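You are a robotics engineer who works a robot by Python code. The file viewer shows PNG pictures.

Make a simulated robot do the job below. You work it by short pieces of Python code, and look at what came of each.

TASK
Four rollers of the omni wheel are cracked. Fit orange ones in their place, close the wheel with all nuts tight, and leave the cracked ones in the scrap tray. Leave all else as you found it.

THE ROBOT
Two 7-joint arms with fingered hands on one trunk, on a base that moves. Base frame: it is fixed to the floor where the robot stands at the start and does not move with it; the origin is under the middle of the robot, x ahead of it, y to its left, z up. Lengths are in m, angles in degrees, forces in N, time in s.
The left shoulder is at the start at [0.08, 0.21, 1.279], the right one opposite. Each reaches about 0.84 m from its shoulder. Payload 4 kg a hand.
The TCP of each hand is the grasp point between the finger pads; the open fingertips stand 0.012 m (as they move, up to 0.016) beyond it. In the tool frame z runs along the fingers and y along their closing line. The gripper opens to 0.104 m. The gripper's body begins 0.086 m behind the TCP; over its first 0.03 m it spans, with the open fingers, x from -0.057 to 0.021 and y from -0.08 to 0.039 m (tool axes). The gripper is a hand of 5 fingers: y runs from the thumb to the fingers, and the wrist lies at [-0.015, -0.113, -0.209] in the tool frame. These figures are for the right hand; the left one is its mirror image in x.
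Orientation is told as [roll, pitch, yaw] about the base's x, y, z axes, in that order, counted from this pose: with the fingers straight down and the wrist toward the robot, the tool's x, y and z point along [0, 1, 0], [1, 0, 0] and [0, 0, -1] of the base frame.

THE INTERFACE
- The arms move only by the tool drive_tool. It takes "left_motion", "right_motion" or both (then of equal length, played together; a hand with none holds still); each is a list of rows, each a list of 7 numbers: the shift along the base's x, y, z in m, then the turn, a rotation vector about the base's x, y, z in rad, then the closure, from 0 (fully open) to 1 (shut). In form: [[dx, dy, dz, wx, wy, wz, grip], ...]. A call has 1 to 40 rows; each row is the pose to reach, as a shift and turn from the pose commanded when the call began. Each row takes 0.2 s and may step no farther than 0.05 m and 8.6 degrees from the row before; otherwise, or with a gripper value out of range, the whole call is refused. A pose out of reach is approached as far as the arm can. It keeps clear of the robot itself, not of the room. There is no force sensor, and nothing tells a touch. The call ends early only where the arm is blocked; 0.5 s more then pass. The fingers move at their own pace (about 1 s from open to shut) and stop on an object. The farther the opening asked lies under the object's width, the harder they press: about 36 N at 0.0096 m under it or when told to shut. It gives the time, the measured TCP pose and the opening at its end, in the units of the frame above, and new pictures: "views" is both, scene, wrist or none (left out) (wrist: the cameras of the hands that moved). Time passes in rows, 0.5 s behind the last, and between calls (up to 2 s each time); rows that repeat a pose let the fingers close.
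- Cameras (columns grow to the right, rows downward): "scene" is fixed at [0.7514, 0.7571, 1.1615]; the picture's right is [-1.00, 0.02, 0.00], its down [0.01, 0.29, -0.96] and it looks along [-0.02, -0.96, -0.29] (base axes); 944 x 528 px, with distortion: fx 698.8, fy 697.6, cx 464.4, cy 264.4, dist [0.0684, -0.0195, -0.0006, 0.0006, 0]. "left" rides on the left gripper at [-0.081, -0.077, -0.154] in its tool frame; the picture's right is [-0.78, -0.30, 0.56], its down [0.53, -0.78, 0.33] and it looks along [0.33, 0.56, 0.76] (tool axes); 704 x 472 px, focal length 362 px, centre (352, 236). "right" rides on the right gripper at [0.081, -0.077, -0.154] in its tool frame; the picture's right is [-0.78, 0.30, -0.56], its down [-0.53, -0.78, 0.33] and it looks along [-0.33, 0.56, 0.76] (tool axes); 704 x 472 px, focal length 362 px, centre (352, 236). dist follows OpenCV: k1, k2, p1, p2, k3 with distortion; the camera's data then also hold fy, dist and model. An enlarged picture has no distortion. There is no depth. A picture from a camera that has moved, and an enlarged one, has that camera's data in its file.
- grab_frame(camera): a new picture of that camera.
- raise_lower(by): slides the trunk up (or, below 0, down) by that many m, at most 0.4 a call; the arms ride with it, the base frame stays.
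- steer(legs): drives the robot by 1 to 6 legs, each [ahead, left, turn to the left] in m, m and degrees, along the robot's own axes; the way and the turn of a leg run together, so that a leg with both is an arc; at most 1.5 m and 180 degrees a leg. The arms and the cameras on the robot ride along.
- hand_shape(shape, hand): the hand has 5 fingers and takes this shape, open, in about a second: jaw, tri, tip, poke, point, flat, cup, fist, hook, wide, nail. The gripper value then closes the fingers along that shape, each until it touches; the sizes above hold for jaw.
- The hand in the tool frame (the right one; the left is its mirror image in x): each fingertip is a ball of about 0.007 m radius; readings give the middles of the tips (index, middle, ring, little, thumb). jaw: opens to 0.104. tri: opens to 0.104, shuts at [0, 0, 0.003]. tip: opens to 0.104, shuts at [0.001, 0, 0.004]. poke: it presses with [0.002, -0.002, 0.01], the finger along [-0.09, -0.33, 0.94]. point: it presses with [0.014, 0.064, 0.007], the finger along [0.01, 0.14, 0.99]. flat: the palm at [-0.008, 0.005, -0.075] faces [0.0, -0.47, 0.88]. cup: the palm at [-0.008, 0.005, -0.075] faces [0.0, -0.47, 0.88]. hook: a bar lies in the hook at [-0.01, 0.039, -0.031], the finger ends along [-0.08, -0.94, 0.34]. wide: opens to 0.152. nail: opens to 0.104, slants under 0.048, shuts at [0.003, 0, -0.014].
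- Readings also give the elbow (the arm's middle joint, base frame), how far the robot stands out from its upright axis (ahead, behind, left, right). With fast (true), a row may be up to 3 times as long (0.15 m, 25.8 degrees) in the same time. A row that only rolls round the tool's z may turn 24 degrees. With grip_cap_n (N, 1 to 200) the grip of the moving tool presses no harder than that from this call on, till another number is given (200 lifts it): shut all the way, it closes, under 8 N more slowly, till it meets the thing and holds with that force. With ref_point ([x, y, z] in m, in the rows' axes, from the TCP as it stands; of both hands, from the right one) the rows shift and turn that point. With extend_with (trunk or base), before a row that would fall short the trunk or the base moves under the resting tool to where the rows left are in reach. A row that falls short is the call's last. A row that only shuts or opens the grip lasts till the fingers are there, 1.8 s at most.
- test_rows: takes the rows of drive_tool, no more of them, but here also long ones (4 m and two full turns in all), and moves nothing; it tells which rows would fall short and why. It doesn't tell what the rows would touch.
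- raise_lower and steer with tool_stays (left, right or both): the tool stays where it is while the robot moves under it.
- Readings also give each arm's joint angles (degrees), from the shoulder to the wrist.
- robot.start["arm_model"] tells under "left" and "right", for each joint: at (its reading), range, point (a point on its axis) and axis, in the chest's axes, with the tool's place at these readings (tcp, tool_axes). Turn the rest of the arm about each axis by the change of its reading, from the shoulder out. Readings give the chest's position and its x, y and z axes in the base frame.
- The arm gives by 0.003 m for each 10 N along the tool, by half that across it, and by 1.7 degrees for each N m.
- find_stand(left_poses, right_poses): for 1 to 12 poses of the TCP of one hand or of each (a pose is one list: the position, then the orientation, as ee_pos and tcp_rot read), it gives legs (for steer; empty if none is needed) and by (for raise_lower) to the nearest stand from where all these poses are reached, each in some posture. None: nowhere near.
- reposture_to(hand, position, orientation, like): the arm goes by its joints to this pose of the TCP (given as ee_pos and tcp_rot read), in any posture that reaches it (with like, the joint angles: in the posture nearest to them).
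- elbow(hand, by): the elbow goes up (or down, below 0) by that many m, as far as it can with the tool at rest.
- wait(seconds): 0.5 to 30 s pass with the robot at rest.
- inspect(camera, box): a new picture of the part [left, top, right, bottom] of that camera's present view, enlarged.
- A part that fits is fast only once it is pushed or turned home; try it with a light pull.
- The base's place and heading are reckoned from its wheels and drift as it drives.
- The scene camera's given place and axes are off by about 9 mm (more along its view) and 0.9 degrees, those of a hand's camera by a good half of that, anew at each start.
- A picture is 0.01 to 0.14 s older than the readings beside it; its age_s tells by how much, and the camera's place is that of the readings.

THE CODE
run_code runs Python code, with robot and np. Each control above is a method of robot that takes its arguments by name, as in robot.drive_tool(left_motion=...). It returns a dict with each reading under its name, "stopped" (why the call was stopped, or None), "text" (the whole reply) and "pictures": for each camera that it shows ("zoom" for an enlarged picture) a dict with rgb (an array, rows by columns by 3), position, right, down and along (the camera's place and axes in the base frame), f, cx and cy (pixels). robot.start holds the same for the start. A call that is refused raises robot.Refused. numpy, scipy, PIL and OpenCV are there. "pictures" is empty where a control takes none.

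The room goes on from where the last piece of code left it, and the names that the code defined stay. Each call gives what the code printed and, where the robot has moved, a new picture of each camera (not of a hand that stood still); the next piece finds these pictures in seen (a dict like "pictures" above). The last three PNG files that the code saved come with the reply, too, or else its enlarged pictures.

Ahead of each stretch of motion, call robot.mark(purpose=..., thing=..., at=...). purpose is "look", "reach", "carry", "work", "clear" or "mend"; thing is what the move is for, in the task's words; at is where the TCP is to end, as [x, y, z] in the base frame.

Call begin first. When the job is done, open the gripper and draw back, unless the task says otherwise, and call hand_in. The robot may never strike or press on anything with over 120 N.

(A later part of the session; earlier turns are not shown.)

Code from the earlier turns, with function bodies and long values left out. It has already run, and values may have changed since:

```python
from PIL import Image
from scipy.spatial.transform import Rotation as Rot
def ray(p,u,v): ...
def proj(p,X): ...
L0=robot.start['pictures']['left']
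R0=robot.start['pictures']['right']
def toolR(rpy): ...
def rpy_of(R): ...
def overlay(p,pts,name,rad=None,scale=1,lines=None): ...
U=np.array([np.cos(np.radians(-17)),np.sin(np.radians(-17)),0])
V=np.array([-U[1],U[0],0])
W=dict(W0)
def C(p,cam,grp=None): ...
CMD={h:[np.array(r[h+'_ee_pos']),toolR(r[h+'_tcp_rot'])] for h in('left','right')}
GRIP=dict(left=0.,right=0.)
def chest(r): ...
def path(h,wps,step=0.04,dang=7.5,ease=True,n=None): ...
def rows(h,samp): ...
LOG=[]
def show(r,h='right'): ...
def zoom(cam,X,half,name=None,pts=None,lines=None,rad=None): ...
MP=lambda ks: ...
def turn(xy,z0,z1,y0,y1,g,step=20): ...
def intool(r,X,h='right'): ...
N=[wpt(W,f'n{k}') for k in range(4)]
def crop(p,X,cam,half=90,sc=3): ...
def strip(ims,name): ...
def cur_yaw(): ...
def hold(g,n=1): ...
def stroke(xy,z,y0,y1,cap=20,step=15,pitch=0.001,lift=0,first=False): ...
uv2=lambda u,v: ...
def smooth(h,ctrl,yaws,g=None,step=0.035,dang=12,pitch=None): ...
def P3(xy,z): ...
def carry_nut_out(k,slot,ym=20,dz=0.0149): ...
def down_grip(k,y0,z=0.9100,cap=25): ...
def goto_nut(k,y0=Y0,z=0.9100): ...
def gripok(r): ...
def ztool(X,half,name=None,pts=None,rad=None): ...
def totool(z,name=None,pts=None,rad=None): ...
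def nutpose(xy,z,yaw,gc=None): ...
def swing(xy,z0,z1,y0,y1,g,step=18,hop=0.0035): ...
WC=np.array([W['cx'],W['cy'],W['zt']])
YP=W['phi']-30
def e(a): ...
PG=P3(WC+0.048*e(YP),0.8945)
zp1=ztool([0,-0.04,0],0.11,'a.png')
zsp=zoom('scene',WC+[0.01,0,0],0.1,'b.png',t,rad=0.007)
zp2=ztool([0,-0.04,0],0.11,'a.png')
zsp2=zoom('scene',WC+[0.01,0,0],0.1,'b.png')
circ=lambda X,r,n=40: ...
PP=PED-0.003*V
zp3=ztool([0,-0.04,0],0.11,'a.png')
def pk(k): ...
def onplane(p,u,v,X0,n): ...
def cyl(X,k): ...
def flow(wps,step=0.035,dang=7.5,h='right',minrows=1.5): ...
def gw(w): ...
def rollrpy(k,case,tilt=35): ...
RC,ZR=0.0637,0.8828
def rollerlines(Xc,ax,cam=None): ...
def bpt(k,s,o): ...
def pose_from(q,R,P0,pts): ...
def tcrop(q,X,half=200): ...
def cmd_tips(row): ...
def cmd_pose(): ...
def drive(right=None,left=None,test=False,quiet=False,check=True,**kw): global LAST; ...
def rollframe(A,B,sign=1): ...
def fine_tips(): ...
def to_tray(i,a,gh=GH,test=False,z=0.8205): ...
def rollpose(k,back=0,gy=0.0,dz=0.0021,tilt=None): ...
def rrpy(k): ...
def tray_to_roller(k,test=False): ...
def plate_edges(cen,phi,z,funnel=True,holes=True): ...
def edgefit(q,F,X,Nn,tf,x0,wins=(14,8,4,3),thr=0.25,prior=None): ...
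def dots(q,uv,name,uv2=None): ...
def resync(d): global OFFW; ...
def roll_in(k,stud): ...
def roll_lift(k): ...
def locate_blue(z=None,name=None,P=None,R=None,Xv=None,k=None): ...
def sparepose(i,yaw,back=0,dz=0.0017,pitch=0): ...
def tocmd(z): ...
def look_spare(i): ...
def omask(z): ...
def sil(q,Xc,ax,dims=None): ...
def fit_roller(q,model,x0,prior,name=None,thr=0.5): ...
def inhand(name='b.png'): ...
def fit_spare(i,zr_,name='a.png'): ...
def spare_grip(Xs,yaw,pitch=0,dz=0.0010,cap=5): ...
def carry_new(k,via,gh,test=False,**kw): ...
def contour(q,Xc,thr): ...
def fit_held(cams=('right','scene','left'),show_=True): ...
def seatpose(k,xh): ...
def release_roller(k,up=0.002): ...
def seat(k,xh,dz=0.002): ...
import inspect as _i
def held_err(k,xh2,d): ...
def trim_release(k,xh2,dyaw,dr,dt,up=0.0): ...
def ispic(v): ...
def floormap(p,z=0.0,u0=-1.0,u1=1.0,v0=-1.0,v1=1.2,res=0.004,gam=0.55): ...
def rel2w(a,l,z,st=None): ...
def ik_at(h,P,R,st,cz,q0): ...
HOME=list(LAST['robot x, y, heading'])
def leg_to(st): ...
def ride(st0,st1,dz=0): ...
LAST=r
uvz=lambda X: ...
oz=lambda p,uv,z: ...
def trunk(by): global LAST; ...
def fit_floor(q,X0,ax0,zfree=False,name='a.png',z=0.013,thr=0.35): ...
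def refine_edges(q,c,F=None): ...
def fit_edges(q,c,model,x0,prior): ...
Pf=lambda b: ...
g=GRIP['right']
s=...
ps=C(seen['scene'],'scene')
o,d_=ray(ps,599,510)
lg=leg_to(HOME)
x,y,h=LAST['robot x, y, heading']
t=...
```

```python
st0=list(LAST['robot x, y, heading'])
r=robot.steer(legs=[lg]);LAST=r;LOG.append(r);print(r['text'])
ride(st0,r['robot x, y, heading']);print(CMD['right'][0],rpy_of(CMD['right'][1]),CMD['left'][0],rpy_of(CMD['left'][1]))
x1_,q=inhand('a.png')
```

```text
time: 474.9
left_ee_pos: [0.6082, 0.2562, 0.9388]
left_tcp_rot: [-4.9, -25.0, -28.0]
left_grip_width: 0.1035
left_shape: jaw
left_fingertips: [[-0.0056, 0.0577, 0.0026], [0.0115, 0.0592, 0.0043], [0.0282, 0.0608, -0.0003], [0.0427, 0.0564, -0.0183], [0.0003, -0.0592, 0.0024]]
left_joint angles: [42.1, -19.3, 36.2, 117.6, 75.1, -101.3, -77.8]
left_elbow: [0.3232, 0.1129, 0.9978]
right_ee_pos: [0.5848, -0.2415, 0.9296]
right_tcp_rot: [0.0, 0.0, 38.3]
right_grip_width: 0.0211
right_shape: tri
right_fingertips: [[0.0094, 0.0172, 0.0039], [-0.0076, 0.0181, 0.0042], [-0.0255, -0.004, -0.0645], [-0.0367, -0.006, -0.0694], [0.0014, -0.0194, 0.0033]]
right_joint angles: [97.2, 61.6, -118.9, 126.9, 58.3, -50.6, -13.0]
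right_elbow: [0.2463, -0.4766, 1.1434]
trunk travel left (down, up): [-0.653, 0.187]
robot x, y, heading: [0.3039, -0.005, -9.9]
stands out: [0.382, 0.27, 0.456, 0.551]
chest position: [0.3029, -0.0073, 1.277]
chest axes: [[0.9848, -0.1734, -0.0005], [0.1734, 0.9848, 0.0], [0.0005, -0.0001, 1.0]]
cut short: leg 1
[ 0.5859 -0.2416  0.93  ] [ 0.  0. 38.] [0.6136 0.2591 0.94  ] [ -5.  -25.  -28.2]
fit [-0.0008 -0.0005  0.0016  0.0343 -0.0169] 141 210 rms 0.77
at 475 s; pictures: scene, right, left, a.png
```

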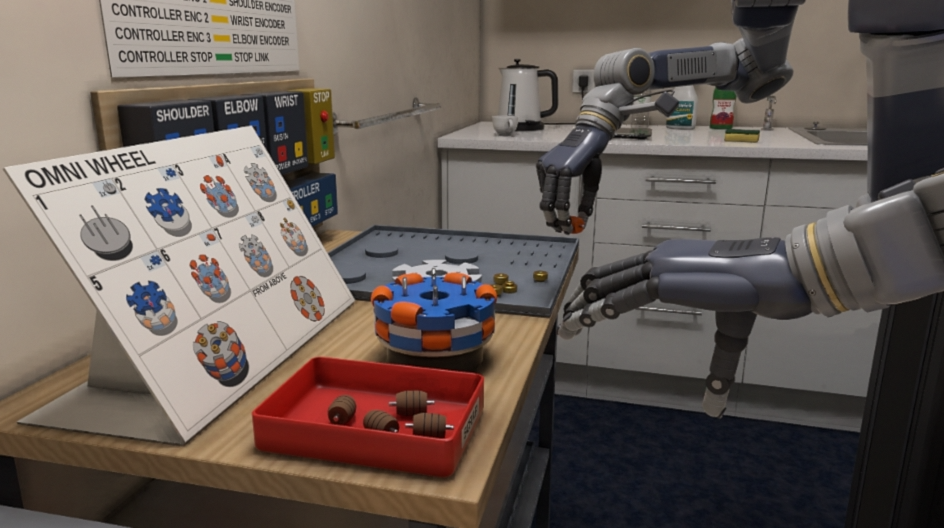

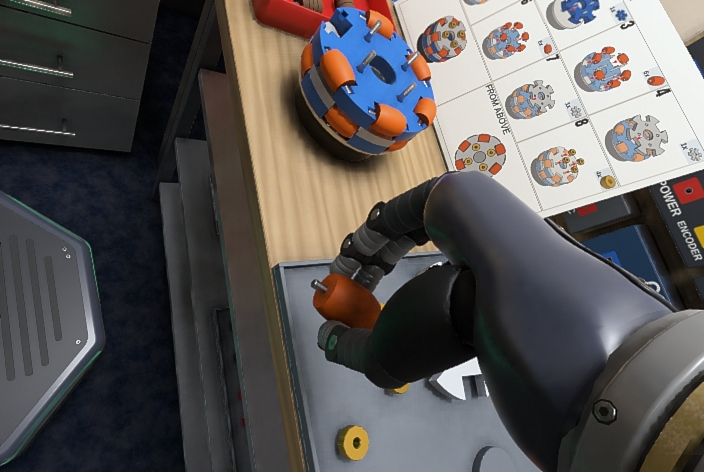

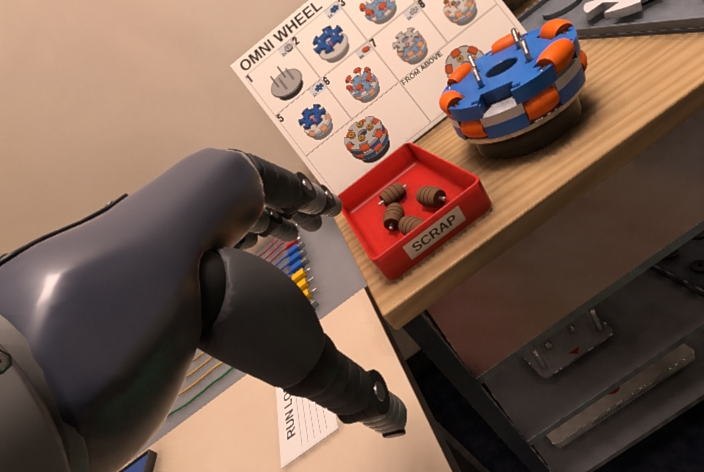

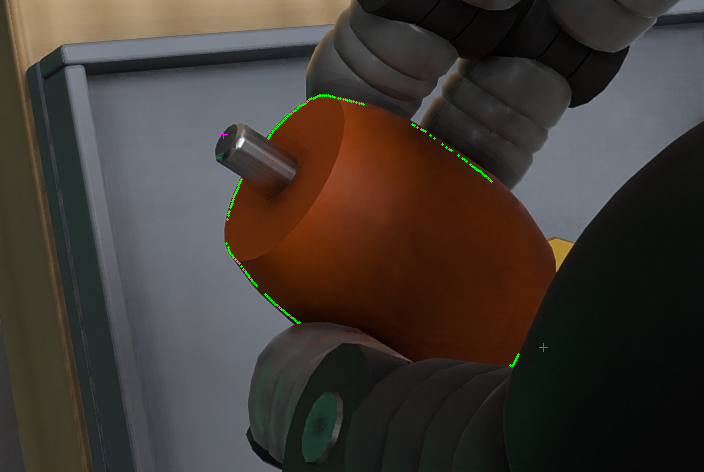

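```python
zz=zoom('right',WC,0.085);q=tocmd(zz)
ST_=np.array([P3(N[k],0.9085) for k in range(4)]) if len(N[0])==2 else np.array([P3(N[k][:2],0.9085) for k in range(4)])
overlay(q,ST_,'a.png');print(proj(q,ST_))
d=locate_blue(z=zz,name='b.png')
```

```text
[[475.281  200.1673]
 [314.8939  68.6115]
 [288.2755 199.5955]
 [461.7415 332.3337]]
hand true-cmd mm [-5.52  2.71  0.03] tool [ 5.54 -2.68 -0.03] wheel yaw -0.93 149 197 rms 0.55
at 475 s; pictures: a.png, b.png
```

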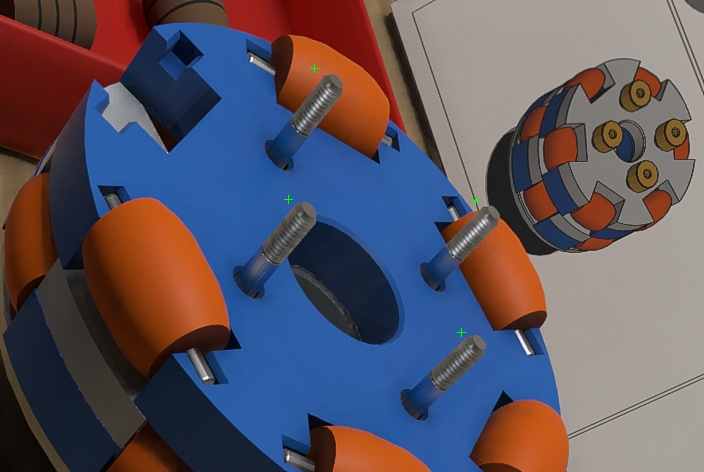

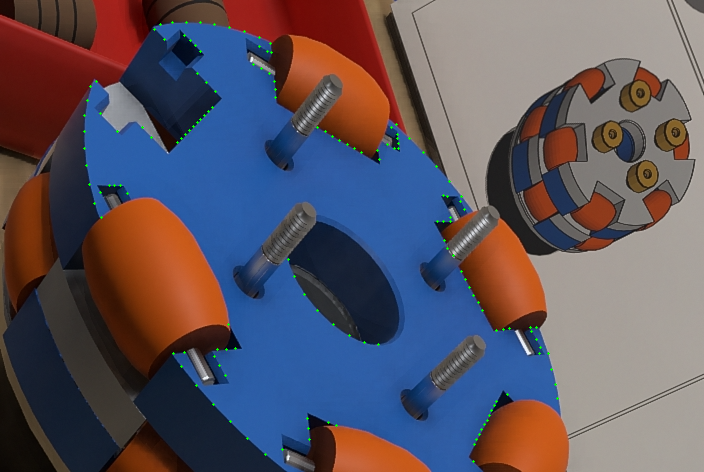

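```python
resync(d)
via2=[(np.array([0.665,-0.19,0.942]),0.35),(np.array([0.725,-0.06,0.945]),0.82)]
gh=np.array([-0.0007,0,0.001])
carry_new(2,via2,gh,test=True)
carry_new(2,via2,gh)
d=locate_blue(k=2,name='a.png');
xh=fit_held(('right','scene'))
er,et=pk(2);Xseat=P3(WC+RC*er,ZR);LN=rollerlines(Xseat,et)
zs_=zoom('scene',Xseat+[0,0,0.01],0.05,'c.png',lines=LN)
```

```text
every row is in reach
right fingertips at the last pose, as now bent (base frame): [[0.732, 0.005, 0.889], [0.746, 0.015, 0.889], [0.751, 0.038, 0.959], [0.76, 0.046, 0.964], [0.755, -0.015, 0.909]]
t 479.4 right [0.747, 0.0001, 0.902] [0.1, 30.9, 124.0] w 0.0211 err mm [ 4.4 -2.4  0.3] deg [0.  0.1 0.6] stopped None
   tips [0.0094, 0.0172, 0.0039] [-0.0076, 0.0181, 0.0042] [0.0014, -0.0194, 0.0033] q [-9.1, 74.4, -95.4, 61.2, 84.0, -75.2, -62.8] elb [0.6309, -0.2506, 1.1986] chest z 1.2779
hand true-cmd mm [ 1.92 -1.98 -0.22] tool [-0.52 -2.21  1.58] wheel yaw -1.04 66 102 rms 0.43
225 146 | 87 66 | in hand [ -0.0024   0.0013   0.0048   0.0057  -0.0126   0.      -0.      -5.9977 -17.7649]
at 479 s; pictures: scene, right, a.png, b.png, c.png
```

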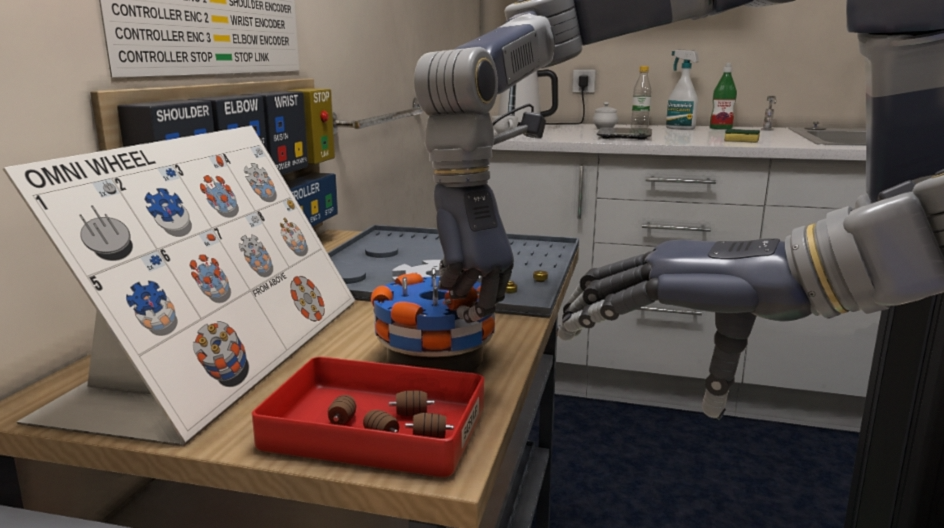

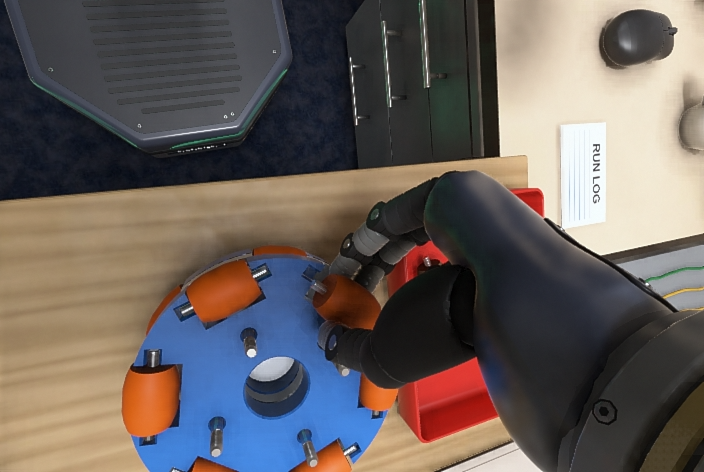

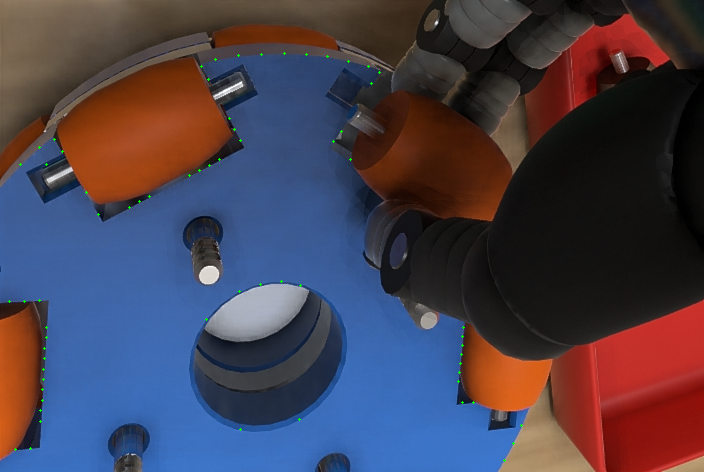

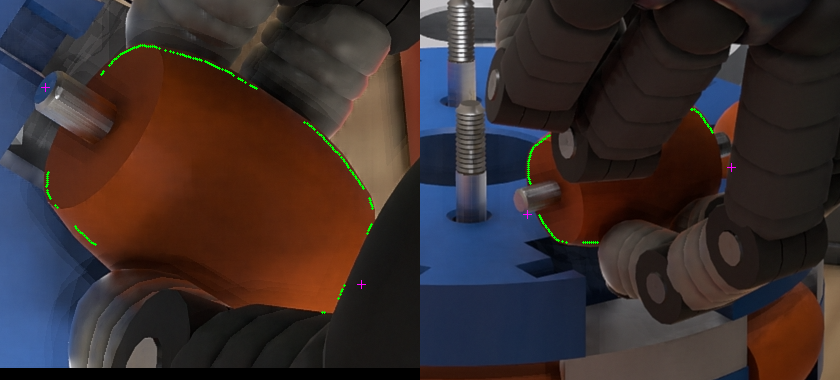

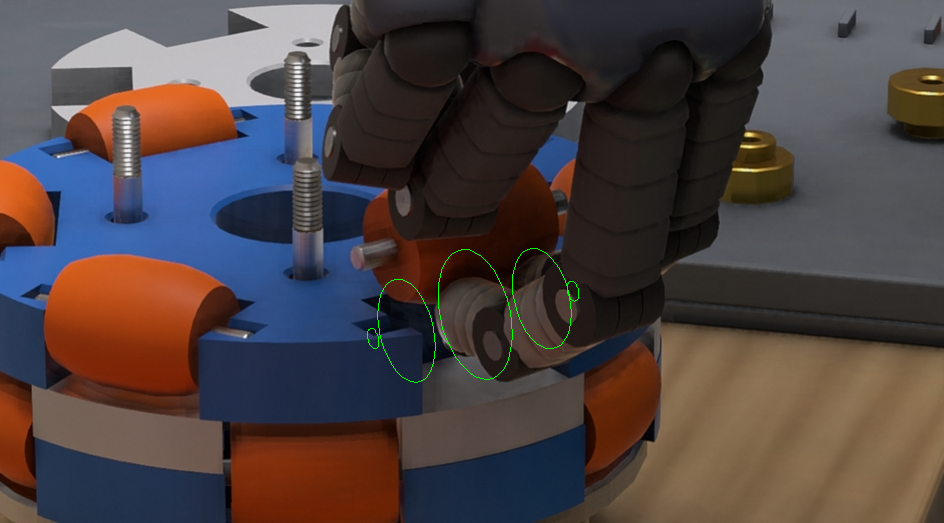

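```python
resync(d)
P,R_=CMD['right'];X0=P+R_@np.array([0,0,0.001])
qr=tocmd(zoom('right',X0+[0.004,-0.002,0],0.04));qs=C(zoom('scene',X0,0.04),'scene')
def bright(q,name,g=0.6):
    Image.fromarray((255*(np.asarray(q['rgb'])/255.)**g).astype('uint8')).save(name)
bright(qr,'a.png');bright(qs,'b.png')
cr=refine_edges(qr,contour(qr,X0,0.4));cs=refine_edges(qs,contour(qs,X0,0.4))
model=lambda x:(P+R_@x[:3],R_@np.array([1,x[3],x[4]]))
x,ci=fit_edges(qr,cr,model,np.array([0,0,0.001,0,0]),np.array([.003,.002,.003,.05,.08]));dots(qr,ci,'c.png')
Xc,ax=model(x);ax/=np.linalg.norm(ax);T=np.array([Xc+0.0237*ax,Xc-0.0237*ax]);print(proj(qr,T),proj(qs,T))
```

```text
fit [-0.0005 -0.0007  0.0008 -0.0136 -0.033 ] 127 261 rms 0.60
[[188.3098 129.8943]
 [510.9178 326.3483]] [[570.0524 238.3337]
 [366.7734 291.2146]]
at 479 s; pictures: a.png, b.png, c.png
```

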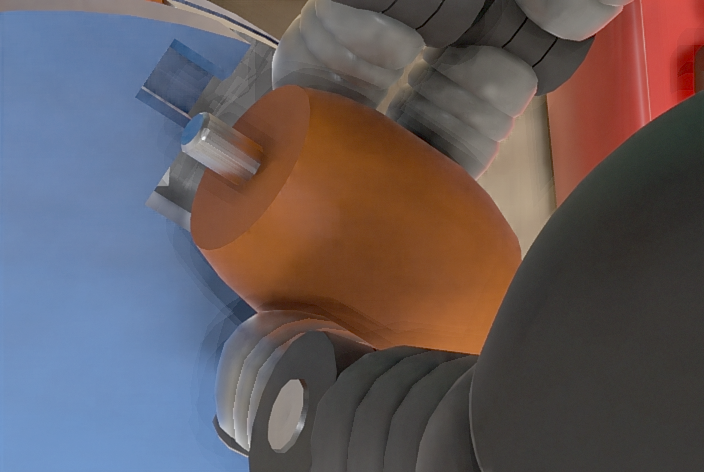

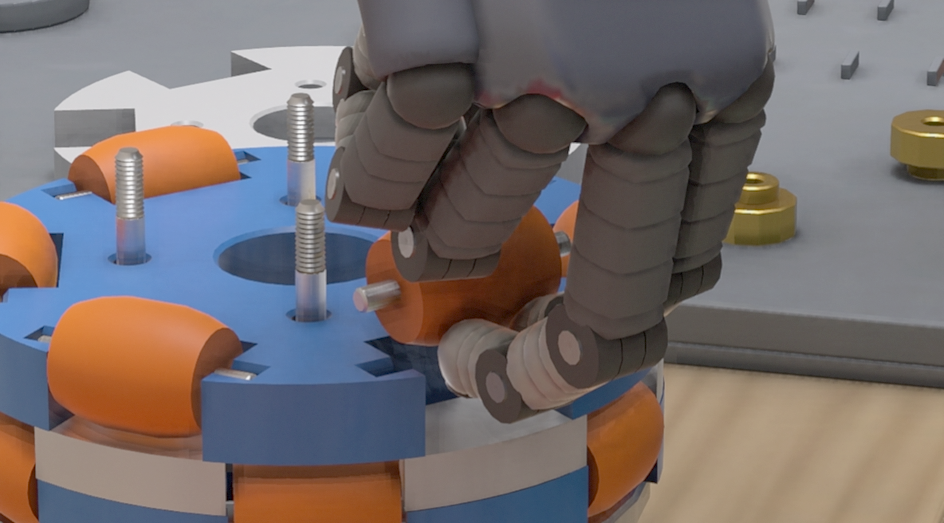

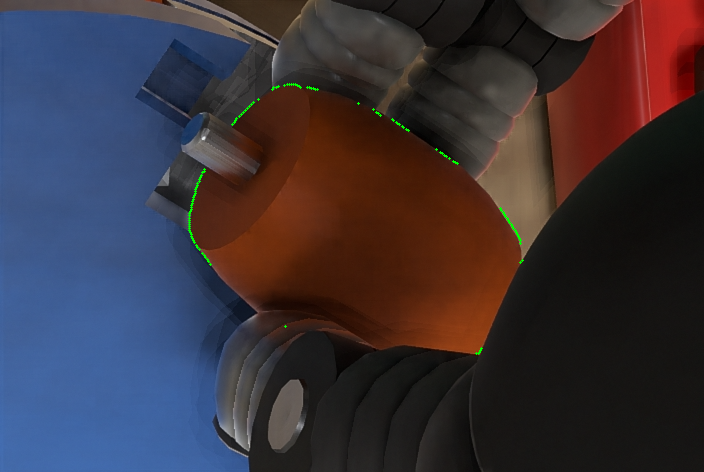

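```python
xh=np.array([-0.0009,-0.0001,0.0017,-0.02,-0.04])
Pe,Rn=seatpose(2,xh);Rn=Rot.from_euler('z',-1.0,degrees=True).as_matrix()@Rn;g=GRIP['right']
drive(right=[(Pe+[0,0,h],Rn,g) for h in(0.015,0.0125,0.0095,0.006,0.003)])
zr_=zoom('right',Xseat,0.045);d=locate_blue(k=2)
q=tocmd(zr_);q['position']=q['position']+d;q['rgb']=(255*(np.asarray(q['rgb'])/255.)**0.65).astype('uint8')
overlay(q,None,'a.png',lines=LN)
zs_=zoom('scene',Xseat+[0,0,0.005],0.04,'b.png',lines=LN)
zl_=zoom('left',Xseat+[0,0,0.005],0.04,'c.png')
```

```text
t 481.4 right [0.7449, 0.0017, 0.8869] [-2.7, 30.9, 121.4] w 0.0211 err mm [ 2.3 -0.2 -0.3] deg [-0.1  0.2  0.2] stopped None
   tips [0.0088, 0.0163, 0.004] [-0.0079, 0.017, 0.0044] [0.0014, -0.0194, 0.0033] q [-7.6, 72.5, -96.4, 63.7, 80.9, -71.7, -60.1] elb [0.6293, -0.2604, 1.1917] chest z 1.2779
hand true-cmd mm [-1.09 -0.46 -0.09] tool [ 1.17  0.19 -0.07] wheel yaw -0.59 64 106 rms 0.48
at 481 s; pictures: scene, right, a.png, b.png, c.png
```

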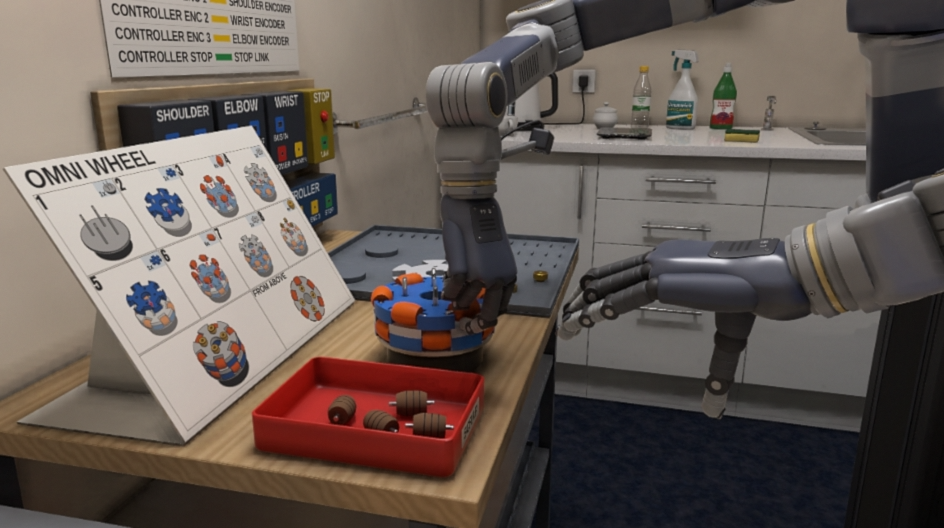

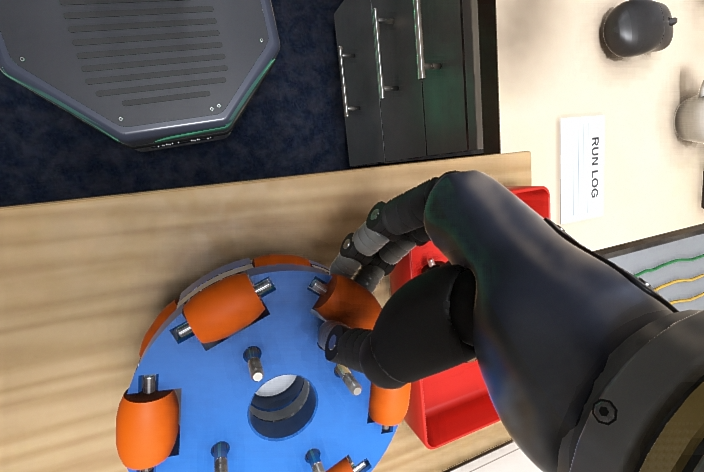

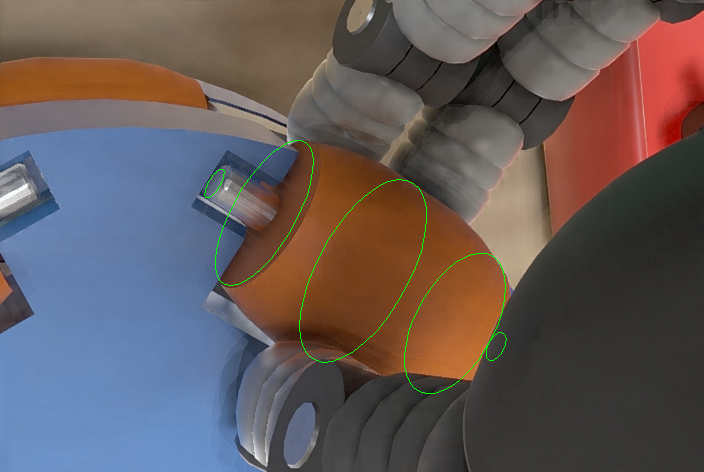

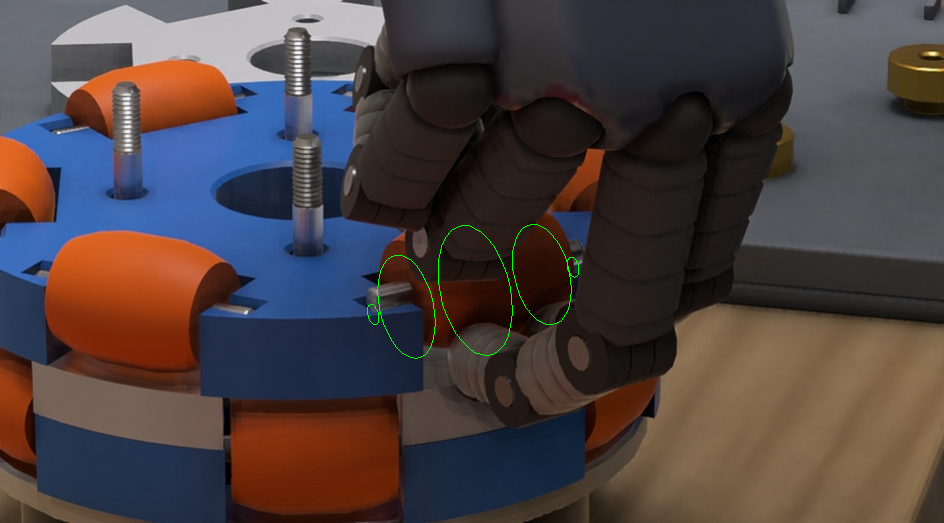

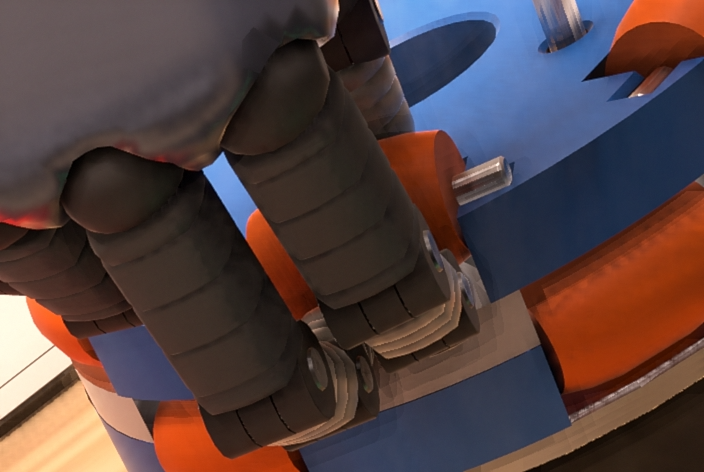

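```python
release_roller(2,up=0.0005)
zr_=zoom('right',Xseat,0.045);d=locate_blue(k=2)
q=tocmd(zr_);q['position']=q['position']+d
overlay(q,None,'a.png',lines=LN)
zs_=zoom('scene',WC,0.085,'b.png')
zl_=zoom('left',WC,0.085,'c.png')
```

```text
t 483.0 right [0.7338, 0.016, 0.9104] [-2.7, 30.9, 121.4] w 0.031 err mm [ 1.6 -0.4  0.8] deg [-0.1  0.2  0.2] stopped None
   tips [0.0094, 0.0226, 0.0047] [-0.0091, 0.0235, 0.004] [0.0006, -0.0247, 0.0024] q [-9.0, 74.4, -94.7, 66.1, 81.2, -74.2, -56.8] elb [0.6312, -0.2531, 1.2019] chest z 1.2779
hand true-cmd mm [-1.51 -0.33 -0.25] tool [ 1.46  0.55 -0.12] wheel yaw -0.63 69 115 rms 0.51
at 483 s; pictures: scene, right, a.png, b.png, c.png
```

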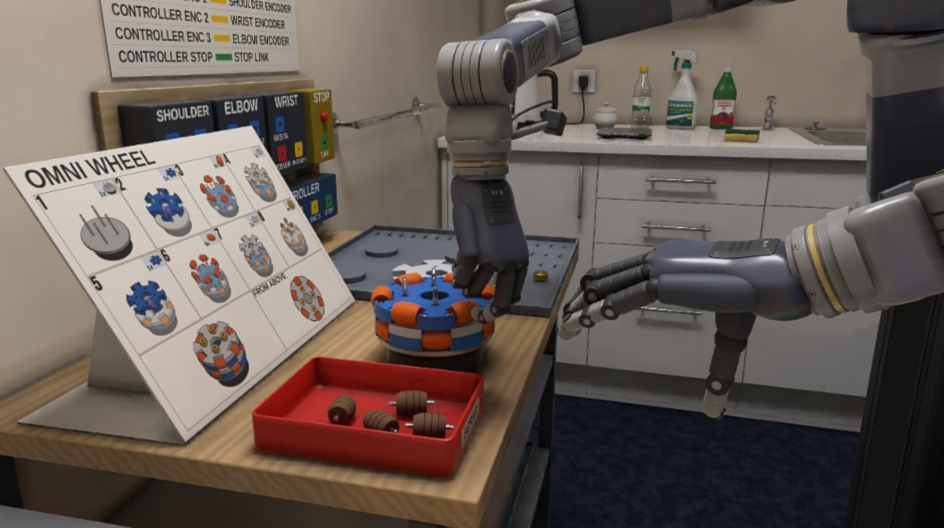

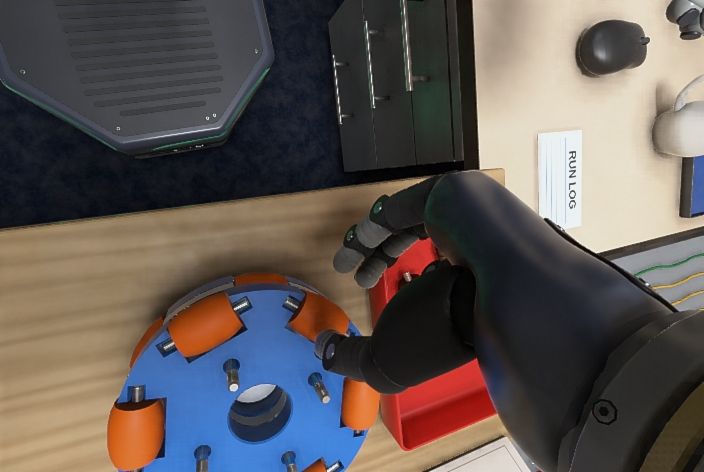

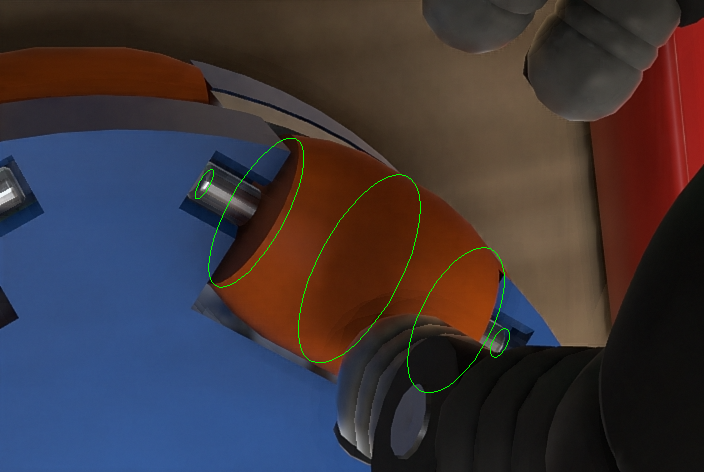

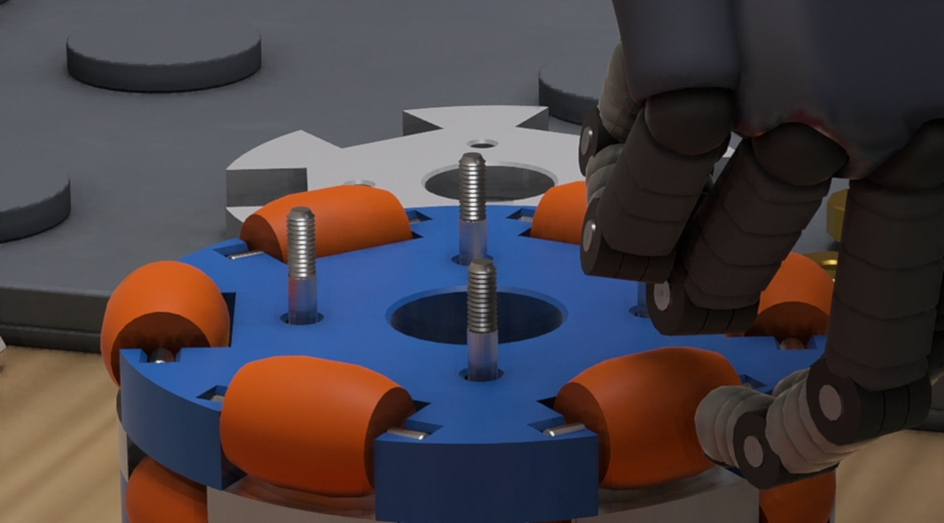

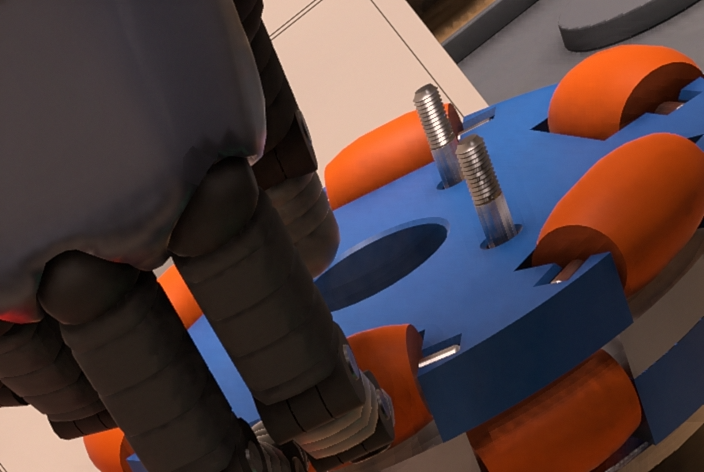

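```python
resync(d)
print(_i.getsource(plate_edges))
for i,r in enumerate(LOG):
    if r['right_grip_width']>0.04 and abs(r['right_tcp_rot'][2]+26.6)<3 and r['time']>150: print(i,r['time'],np.round(r['right_ee_pos'],4),r['right_tcp_rot'],r['right_grip_width'],np.array(r['right_fingertips'])[[0,1,4]].tolist())
print(W,PP,YP,PG)
strip([Image.fromarray(np.asarray(z['rgb']).astype('uint8')) for z in(zp1,zp3)],'a.png')
strip([Image.fromarray(np.asarray(z['rgb']).astype('uint8')) for z in(zsp,zsp2)],'b.png')
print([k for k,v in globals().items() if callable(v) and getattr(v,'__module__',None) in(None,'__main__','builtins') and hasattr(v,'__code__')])
```

```text
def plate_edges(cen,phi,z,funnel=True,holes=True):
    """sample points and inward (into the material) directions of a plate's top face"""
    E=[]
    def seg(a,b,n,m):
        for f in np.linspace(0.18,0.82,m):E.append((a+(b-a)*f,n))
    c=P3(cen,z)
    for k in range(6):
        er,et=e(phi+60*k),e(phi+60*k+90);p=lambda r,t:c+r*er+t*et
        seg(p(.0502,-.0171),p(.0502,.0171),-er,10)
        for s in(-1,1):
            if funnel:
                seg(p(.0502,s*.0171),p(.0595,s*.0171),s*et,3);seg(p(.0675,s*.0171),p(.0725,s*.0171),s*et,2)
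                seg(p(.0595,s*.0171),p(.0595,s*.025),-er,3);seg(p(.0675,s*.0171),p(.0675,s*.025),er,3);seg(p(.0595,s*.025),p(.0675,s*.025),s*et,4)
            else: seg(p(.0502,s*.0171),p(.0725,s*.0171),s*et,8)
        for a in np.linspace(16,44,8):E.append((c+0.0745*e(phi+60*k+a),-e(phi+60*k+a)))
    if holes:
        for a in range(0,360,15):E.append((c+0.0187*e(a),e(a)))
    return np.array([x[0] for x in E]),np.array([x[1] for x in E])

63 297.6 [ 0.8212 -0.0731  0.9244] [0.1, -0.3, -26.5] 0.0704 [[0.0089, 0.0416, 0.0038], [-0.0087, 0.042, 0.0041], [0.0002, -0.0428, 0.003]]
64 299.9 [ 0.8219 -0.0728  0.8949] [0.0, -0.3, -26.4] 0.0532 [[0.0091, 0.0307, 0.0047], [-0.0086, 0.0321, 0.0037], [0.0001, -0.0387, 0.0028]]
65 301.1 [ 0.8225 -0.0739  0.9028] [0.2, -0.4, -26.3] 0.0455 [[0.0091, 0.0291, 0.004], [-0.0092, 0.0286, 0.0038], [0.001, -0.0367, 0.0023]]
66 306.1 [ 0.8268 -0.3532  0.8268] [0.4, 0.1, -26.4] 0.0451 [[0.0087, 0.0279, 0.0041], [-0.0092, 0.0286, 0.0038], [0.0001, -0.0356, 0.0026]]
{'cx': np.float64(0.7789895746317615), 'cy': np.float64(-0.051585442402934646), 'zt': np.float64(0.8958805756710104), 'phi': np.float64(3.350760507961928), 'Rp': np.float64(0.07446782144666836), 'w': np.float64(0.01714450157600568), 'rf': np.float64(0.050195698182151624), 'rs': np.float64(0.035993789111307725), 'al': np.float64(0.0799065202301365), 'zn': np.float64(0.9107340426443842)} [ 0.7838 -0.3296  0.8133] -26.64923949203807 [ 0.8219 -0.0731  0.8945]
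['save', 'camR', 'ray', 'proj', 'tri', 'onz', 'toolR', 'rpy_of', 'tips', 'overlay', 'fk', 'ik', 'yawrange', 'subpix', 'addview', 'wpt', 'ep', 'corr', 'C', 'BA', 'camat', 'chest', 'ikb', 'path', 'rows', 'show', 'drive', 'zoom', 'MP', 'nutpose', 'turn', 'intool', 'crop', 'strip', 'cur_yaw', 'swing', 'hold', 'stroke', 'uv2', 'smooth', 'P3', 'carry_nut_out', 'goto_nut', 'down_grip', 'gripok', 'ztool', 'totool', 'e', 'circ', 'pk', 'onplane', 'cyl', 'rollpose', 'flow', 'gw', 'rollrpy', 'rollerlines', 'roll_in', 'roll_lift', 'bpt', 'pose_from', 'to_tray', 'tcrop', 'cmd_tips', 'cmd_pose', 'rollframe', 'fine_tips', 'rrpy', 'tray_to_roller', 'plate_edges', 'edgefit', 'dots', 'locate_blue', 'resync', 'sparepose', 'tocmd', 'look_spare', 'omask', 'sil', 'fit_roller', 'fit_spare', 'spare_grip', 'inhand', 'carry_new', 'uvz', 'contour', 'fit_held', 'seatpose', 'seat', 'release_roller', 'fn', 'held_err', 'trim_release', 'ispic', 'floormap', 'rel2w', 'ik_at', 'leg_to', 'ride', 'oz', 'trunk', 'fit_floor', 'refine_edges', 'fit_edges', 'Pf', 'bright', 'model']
at 483 s; pictures: a.png, b.png
```

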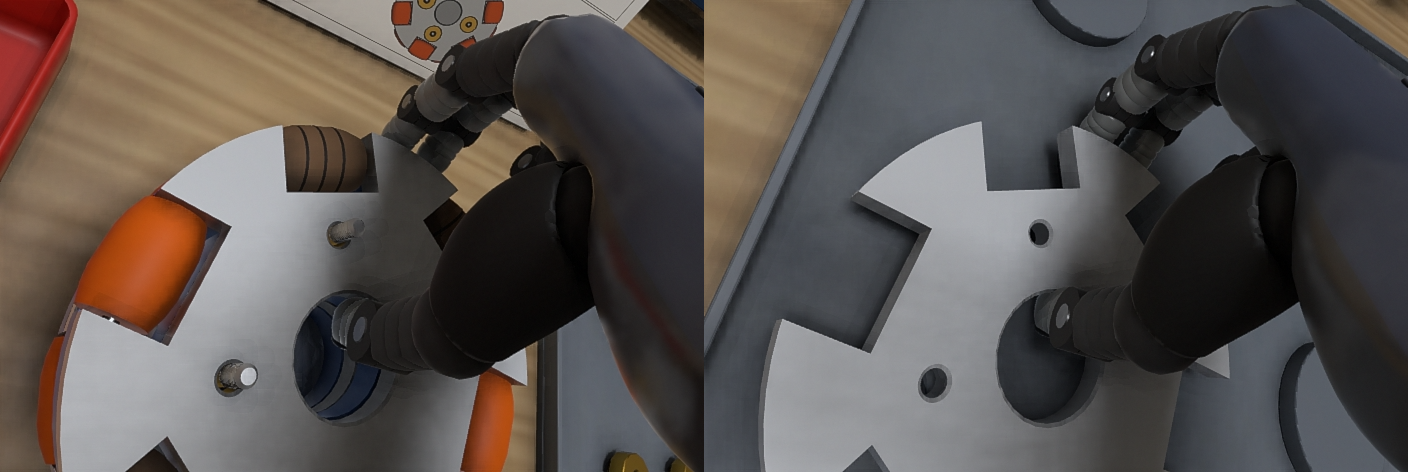

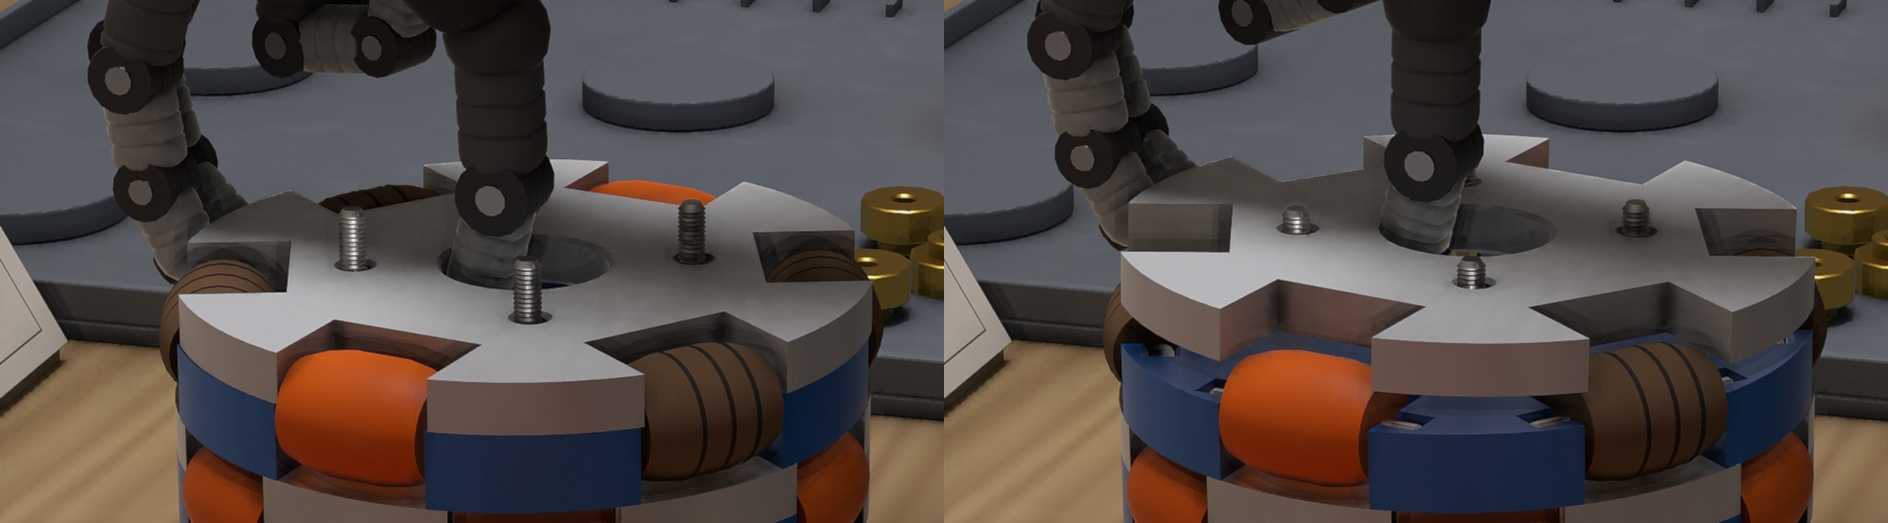

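```python
Pp=P3(PP[:2]+0.048*e(YP)[:2],0.8266)
robot.mark(purpose='reach',thing='top plate',at=list(map(float,Pp)))
s=flow([(np.array([0.735,0.005,0.945]),[-1,24,108],0.62),(np.array([0.775,-0.15,0.955]),[0,10,45],0.45),(Pp+[0,0.03,0.075],[0,0,YP+10],0.33),(Pp+[0,0,0.030],[0,0,YP],0.33)],step=0.04,dang=7.5)
drive(right=s)
EW=plate_edges(np.zeros(2),W['phi'],0.0,funnel=False)
def plate_fit(c0,z0,phi0=0.0,name='a.png',free=False,zq=None,wins=(14,8,4,3)):
    """plate pose in the CMD frame from the hand camera: centre of top face, yaw against its pose on the wheel, tilts"""
    zq=zq or zoom('right',P3(c0[:2],z0),0.09);q=tocmd(zq);F=np.asarray(q['rgb']).astype(float).mean(2)
    tf=lambda x,X:X@Rot.from_rotvec([x[4]*10,x[5]*10,np.radians(phi0)+x[3]*10]).as_matrix().T+P3(c0[:2],z0)+x[:3]
    pr=np.array([.003,.003,.002,.003,.003 if free else 1e-5,.003 if free else 1e-5])
    x,ni,n,rms,uv=edgefit(q,F,*EW,tf,np.zeros(6),wins=wins,prior=pr,thr=0.15)
    if name:dots(q,uv,name)
    c=P3(c0[:2],z0)+x[:3];print('plate',c.round(4),'yaw %.2f'%(phi0+np.degrees(x[3]*10)),'tilt',np.degrees(x[4:]*10).round(2),ni,n,'rms %.2f'%rms)
    return c,Rot.from_rotvec([x[4]*10,x[5]*10,np.radians(phi0)+x[3]*10]).as_matrix(),zq
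cP,RP,zq=plate_fit(PP,0.828)
```

```text
t 489.0 right [0.8306, -0.3513, 0.859] [0.1, 0.2, -26.3] w 0.0692 err mm [ 3.9 -0.2  2.4] deg [0.2 0.1 0.3] stopped None
   tips [0.0093, 0.0409, 0.0042] [-0.0095, 0.042, 0.0045] [-0.0002, -0.0416, 0.0028] q [48.7, 53.6, -91.7, 78.1, 22.8, -59.6, 60.0] elb [0.4521, -0.448, 1.1017] chest z 1.2773
plate [ 0.7823 -0.3331  0.8251] yaw 0.80 tilt [ 0. -0.] 121 130 rms 0.38
at 489 s; pictures: scene, right, a.png
```

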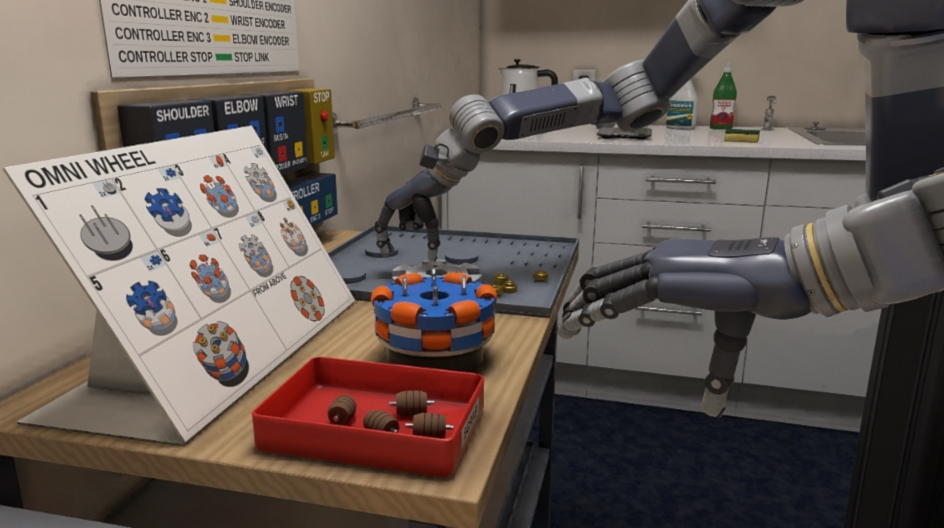

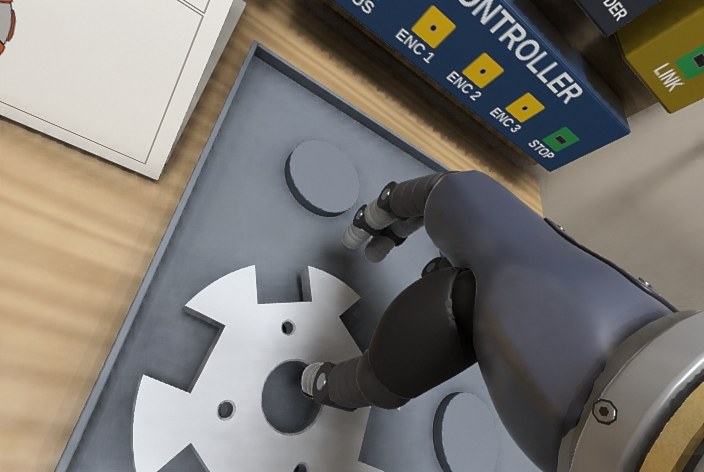

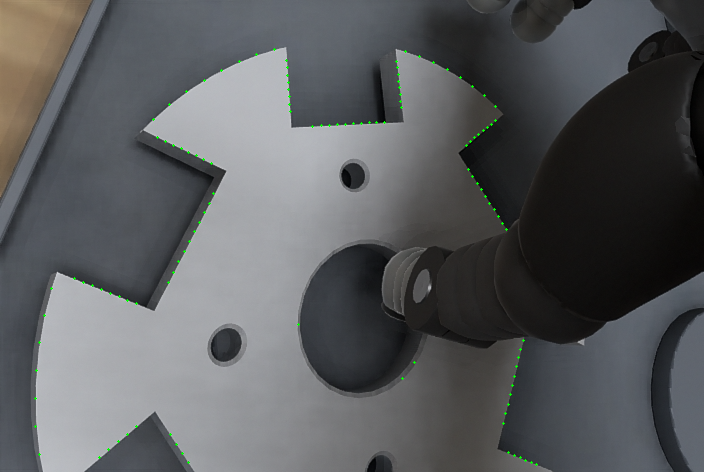

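```python
RW=toolR([0,0,YP])
def plate_tool(q,x0=None,name=None,wins=(14,8,4,3),free=True):
    """plate pose in the tool frame; nominal: centre 0.048 behind the TCP, top 1.4 mm over it"""
    F=np.asarray(q['rgb']).astype(float).mean(2)
    c0=np.array([0,-0.048,-0.0014])
    tf=lambda x,X:X@RW@Rot.from_rotvec(x[3:6]*10).as_matrix().T+c0+x[:3]
    pr=np.array([.003,.003,.003,.004,.004,.004]) if free else np.array([.003,.003,.003,1e-5,1e-5,.004])
    x,ni,n,rms,uv=edgefit(q,F,*EW,tf,np.zeros(6) if x0 is None else x0,wins=wins,prior=pr,thr=0.15)
    if name:dots(q,uv,name)
    print('plate in tool mm',((c0+x[:3])*1000).round(2),'rot deg',np.degrees(x[3:]*10).round(2),ni,n,'rms %.2f'%rms)
    return c0+x[:3],Rot.from_rotvec(x[3:6]*10).as_matrix()@RW.T,x
for z in(zp1,zp2,zp3): plate_tool(z);plate_tool(z,free=False)
qn=totool(zq);x0=np.array([0,0,0.032,0,0,0]);plate_tool(qn,x0);plate_tool(qn,x0,free=False);
```

```text
plate in tool mm [  1.22 -49.51  -2.32] rot deg [0.4  0.15 0.38] 110 112 rms 0.34
plate in tool mm [  1.17 -49.46  -2.02] rot deg [0.   0.   0.37] 109 112 rms 0.37
plate in tool mm [  0.82 -49.15  -1.7 ] rot deg [-0.57  1.63 -0.02] 109 112 rms 0.35
plate in tool mm [  0.79 -49.18  -2.72] rot deg [0.   0.   0.16] 86 103 rms 0.51
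plate in tool mm [ -0.84 -49.43  -1.63] rot deg [-0.69  1.65 -1.41] 115 117 rms 0.31
plate in tool mm [ -0.87 -49.41  -2.41] rot deg [-0.    0.   -1.13] 91 110 rms 0.61
plate in tool mm [ -3.8  -47.85  31.29] rot deg [-0.02  0.41 -0.85] 124 131 rms 0.40
plate in tool mm [ -3.83 -47.78  31.49] rot deg [-0.   0.  -0.8] 121 130 rms 0.39
at 489 s; pictures: none, as the robot has not moved
```

```python
P,R_=CMD['right'];cw=P+R_@np.array([-0.0038,-0.0478,0.0314])
Rg=toolR([0,0,YP+0.9]);Pg=cw-Rg@np.array([0,-0.0490,-0.0015]);print(Pg)
s=[(Pg+[0,0,h],Rg,0.33) for h in(0.024,0.012,0.004,0)]+[(Pg,Rg,1.0)]
drive(right=s,grip_cap_n=22)
zq=ztool([0,-0.035,0],0.085);c_,Rp_,x=plate_tool(zq,name='a.png')
zs_=zoom('scene',cw,0.085,'b.png')
```

```text
[ 0.8264 -0.3543  0.8237]
t 491.6 right [0.8295, -0.3537, 0.8274] [0.2, 0.7, -25.3] w 0.0466 err mm [3.1 0.6 3.7] deg [0.5 0.5 0.4] stopped None
   tips [0.0088, 0.0247, 0.0034] [-0.0095, 0.0256, 0.0035] [-0.0006, -0.0392, 0.0034] q [48.1, 51.9, -93.4, 73.4, 22.2, -54.5, 59.5] elb [0.4526, -0.44, 1.0944] chest z 1.2771
plate in tool mm [ -1.48 -52.38   0.44] rot deg [-0.67  0.23 -0.44] 106 109 rms 0.42
at 492 s; pictures: scene, right, a.png, b.png
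```

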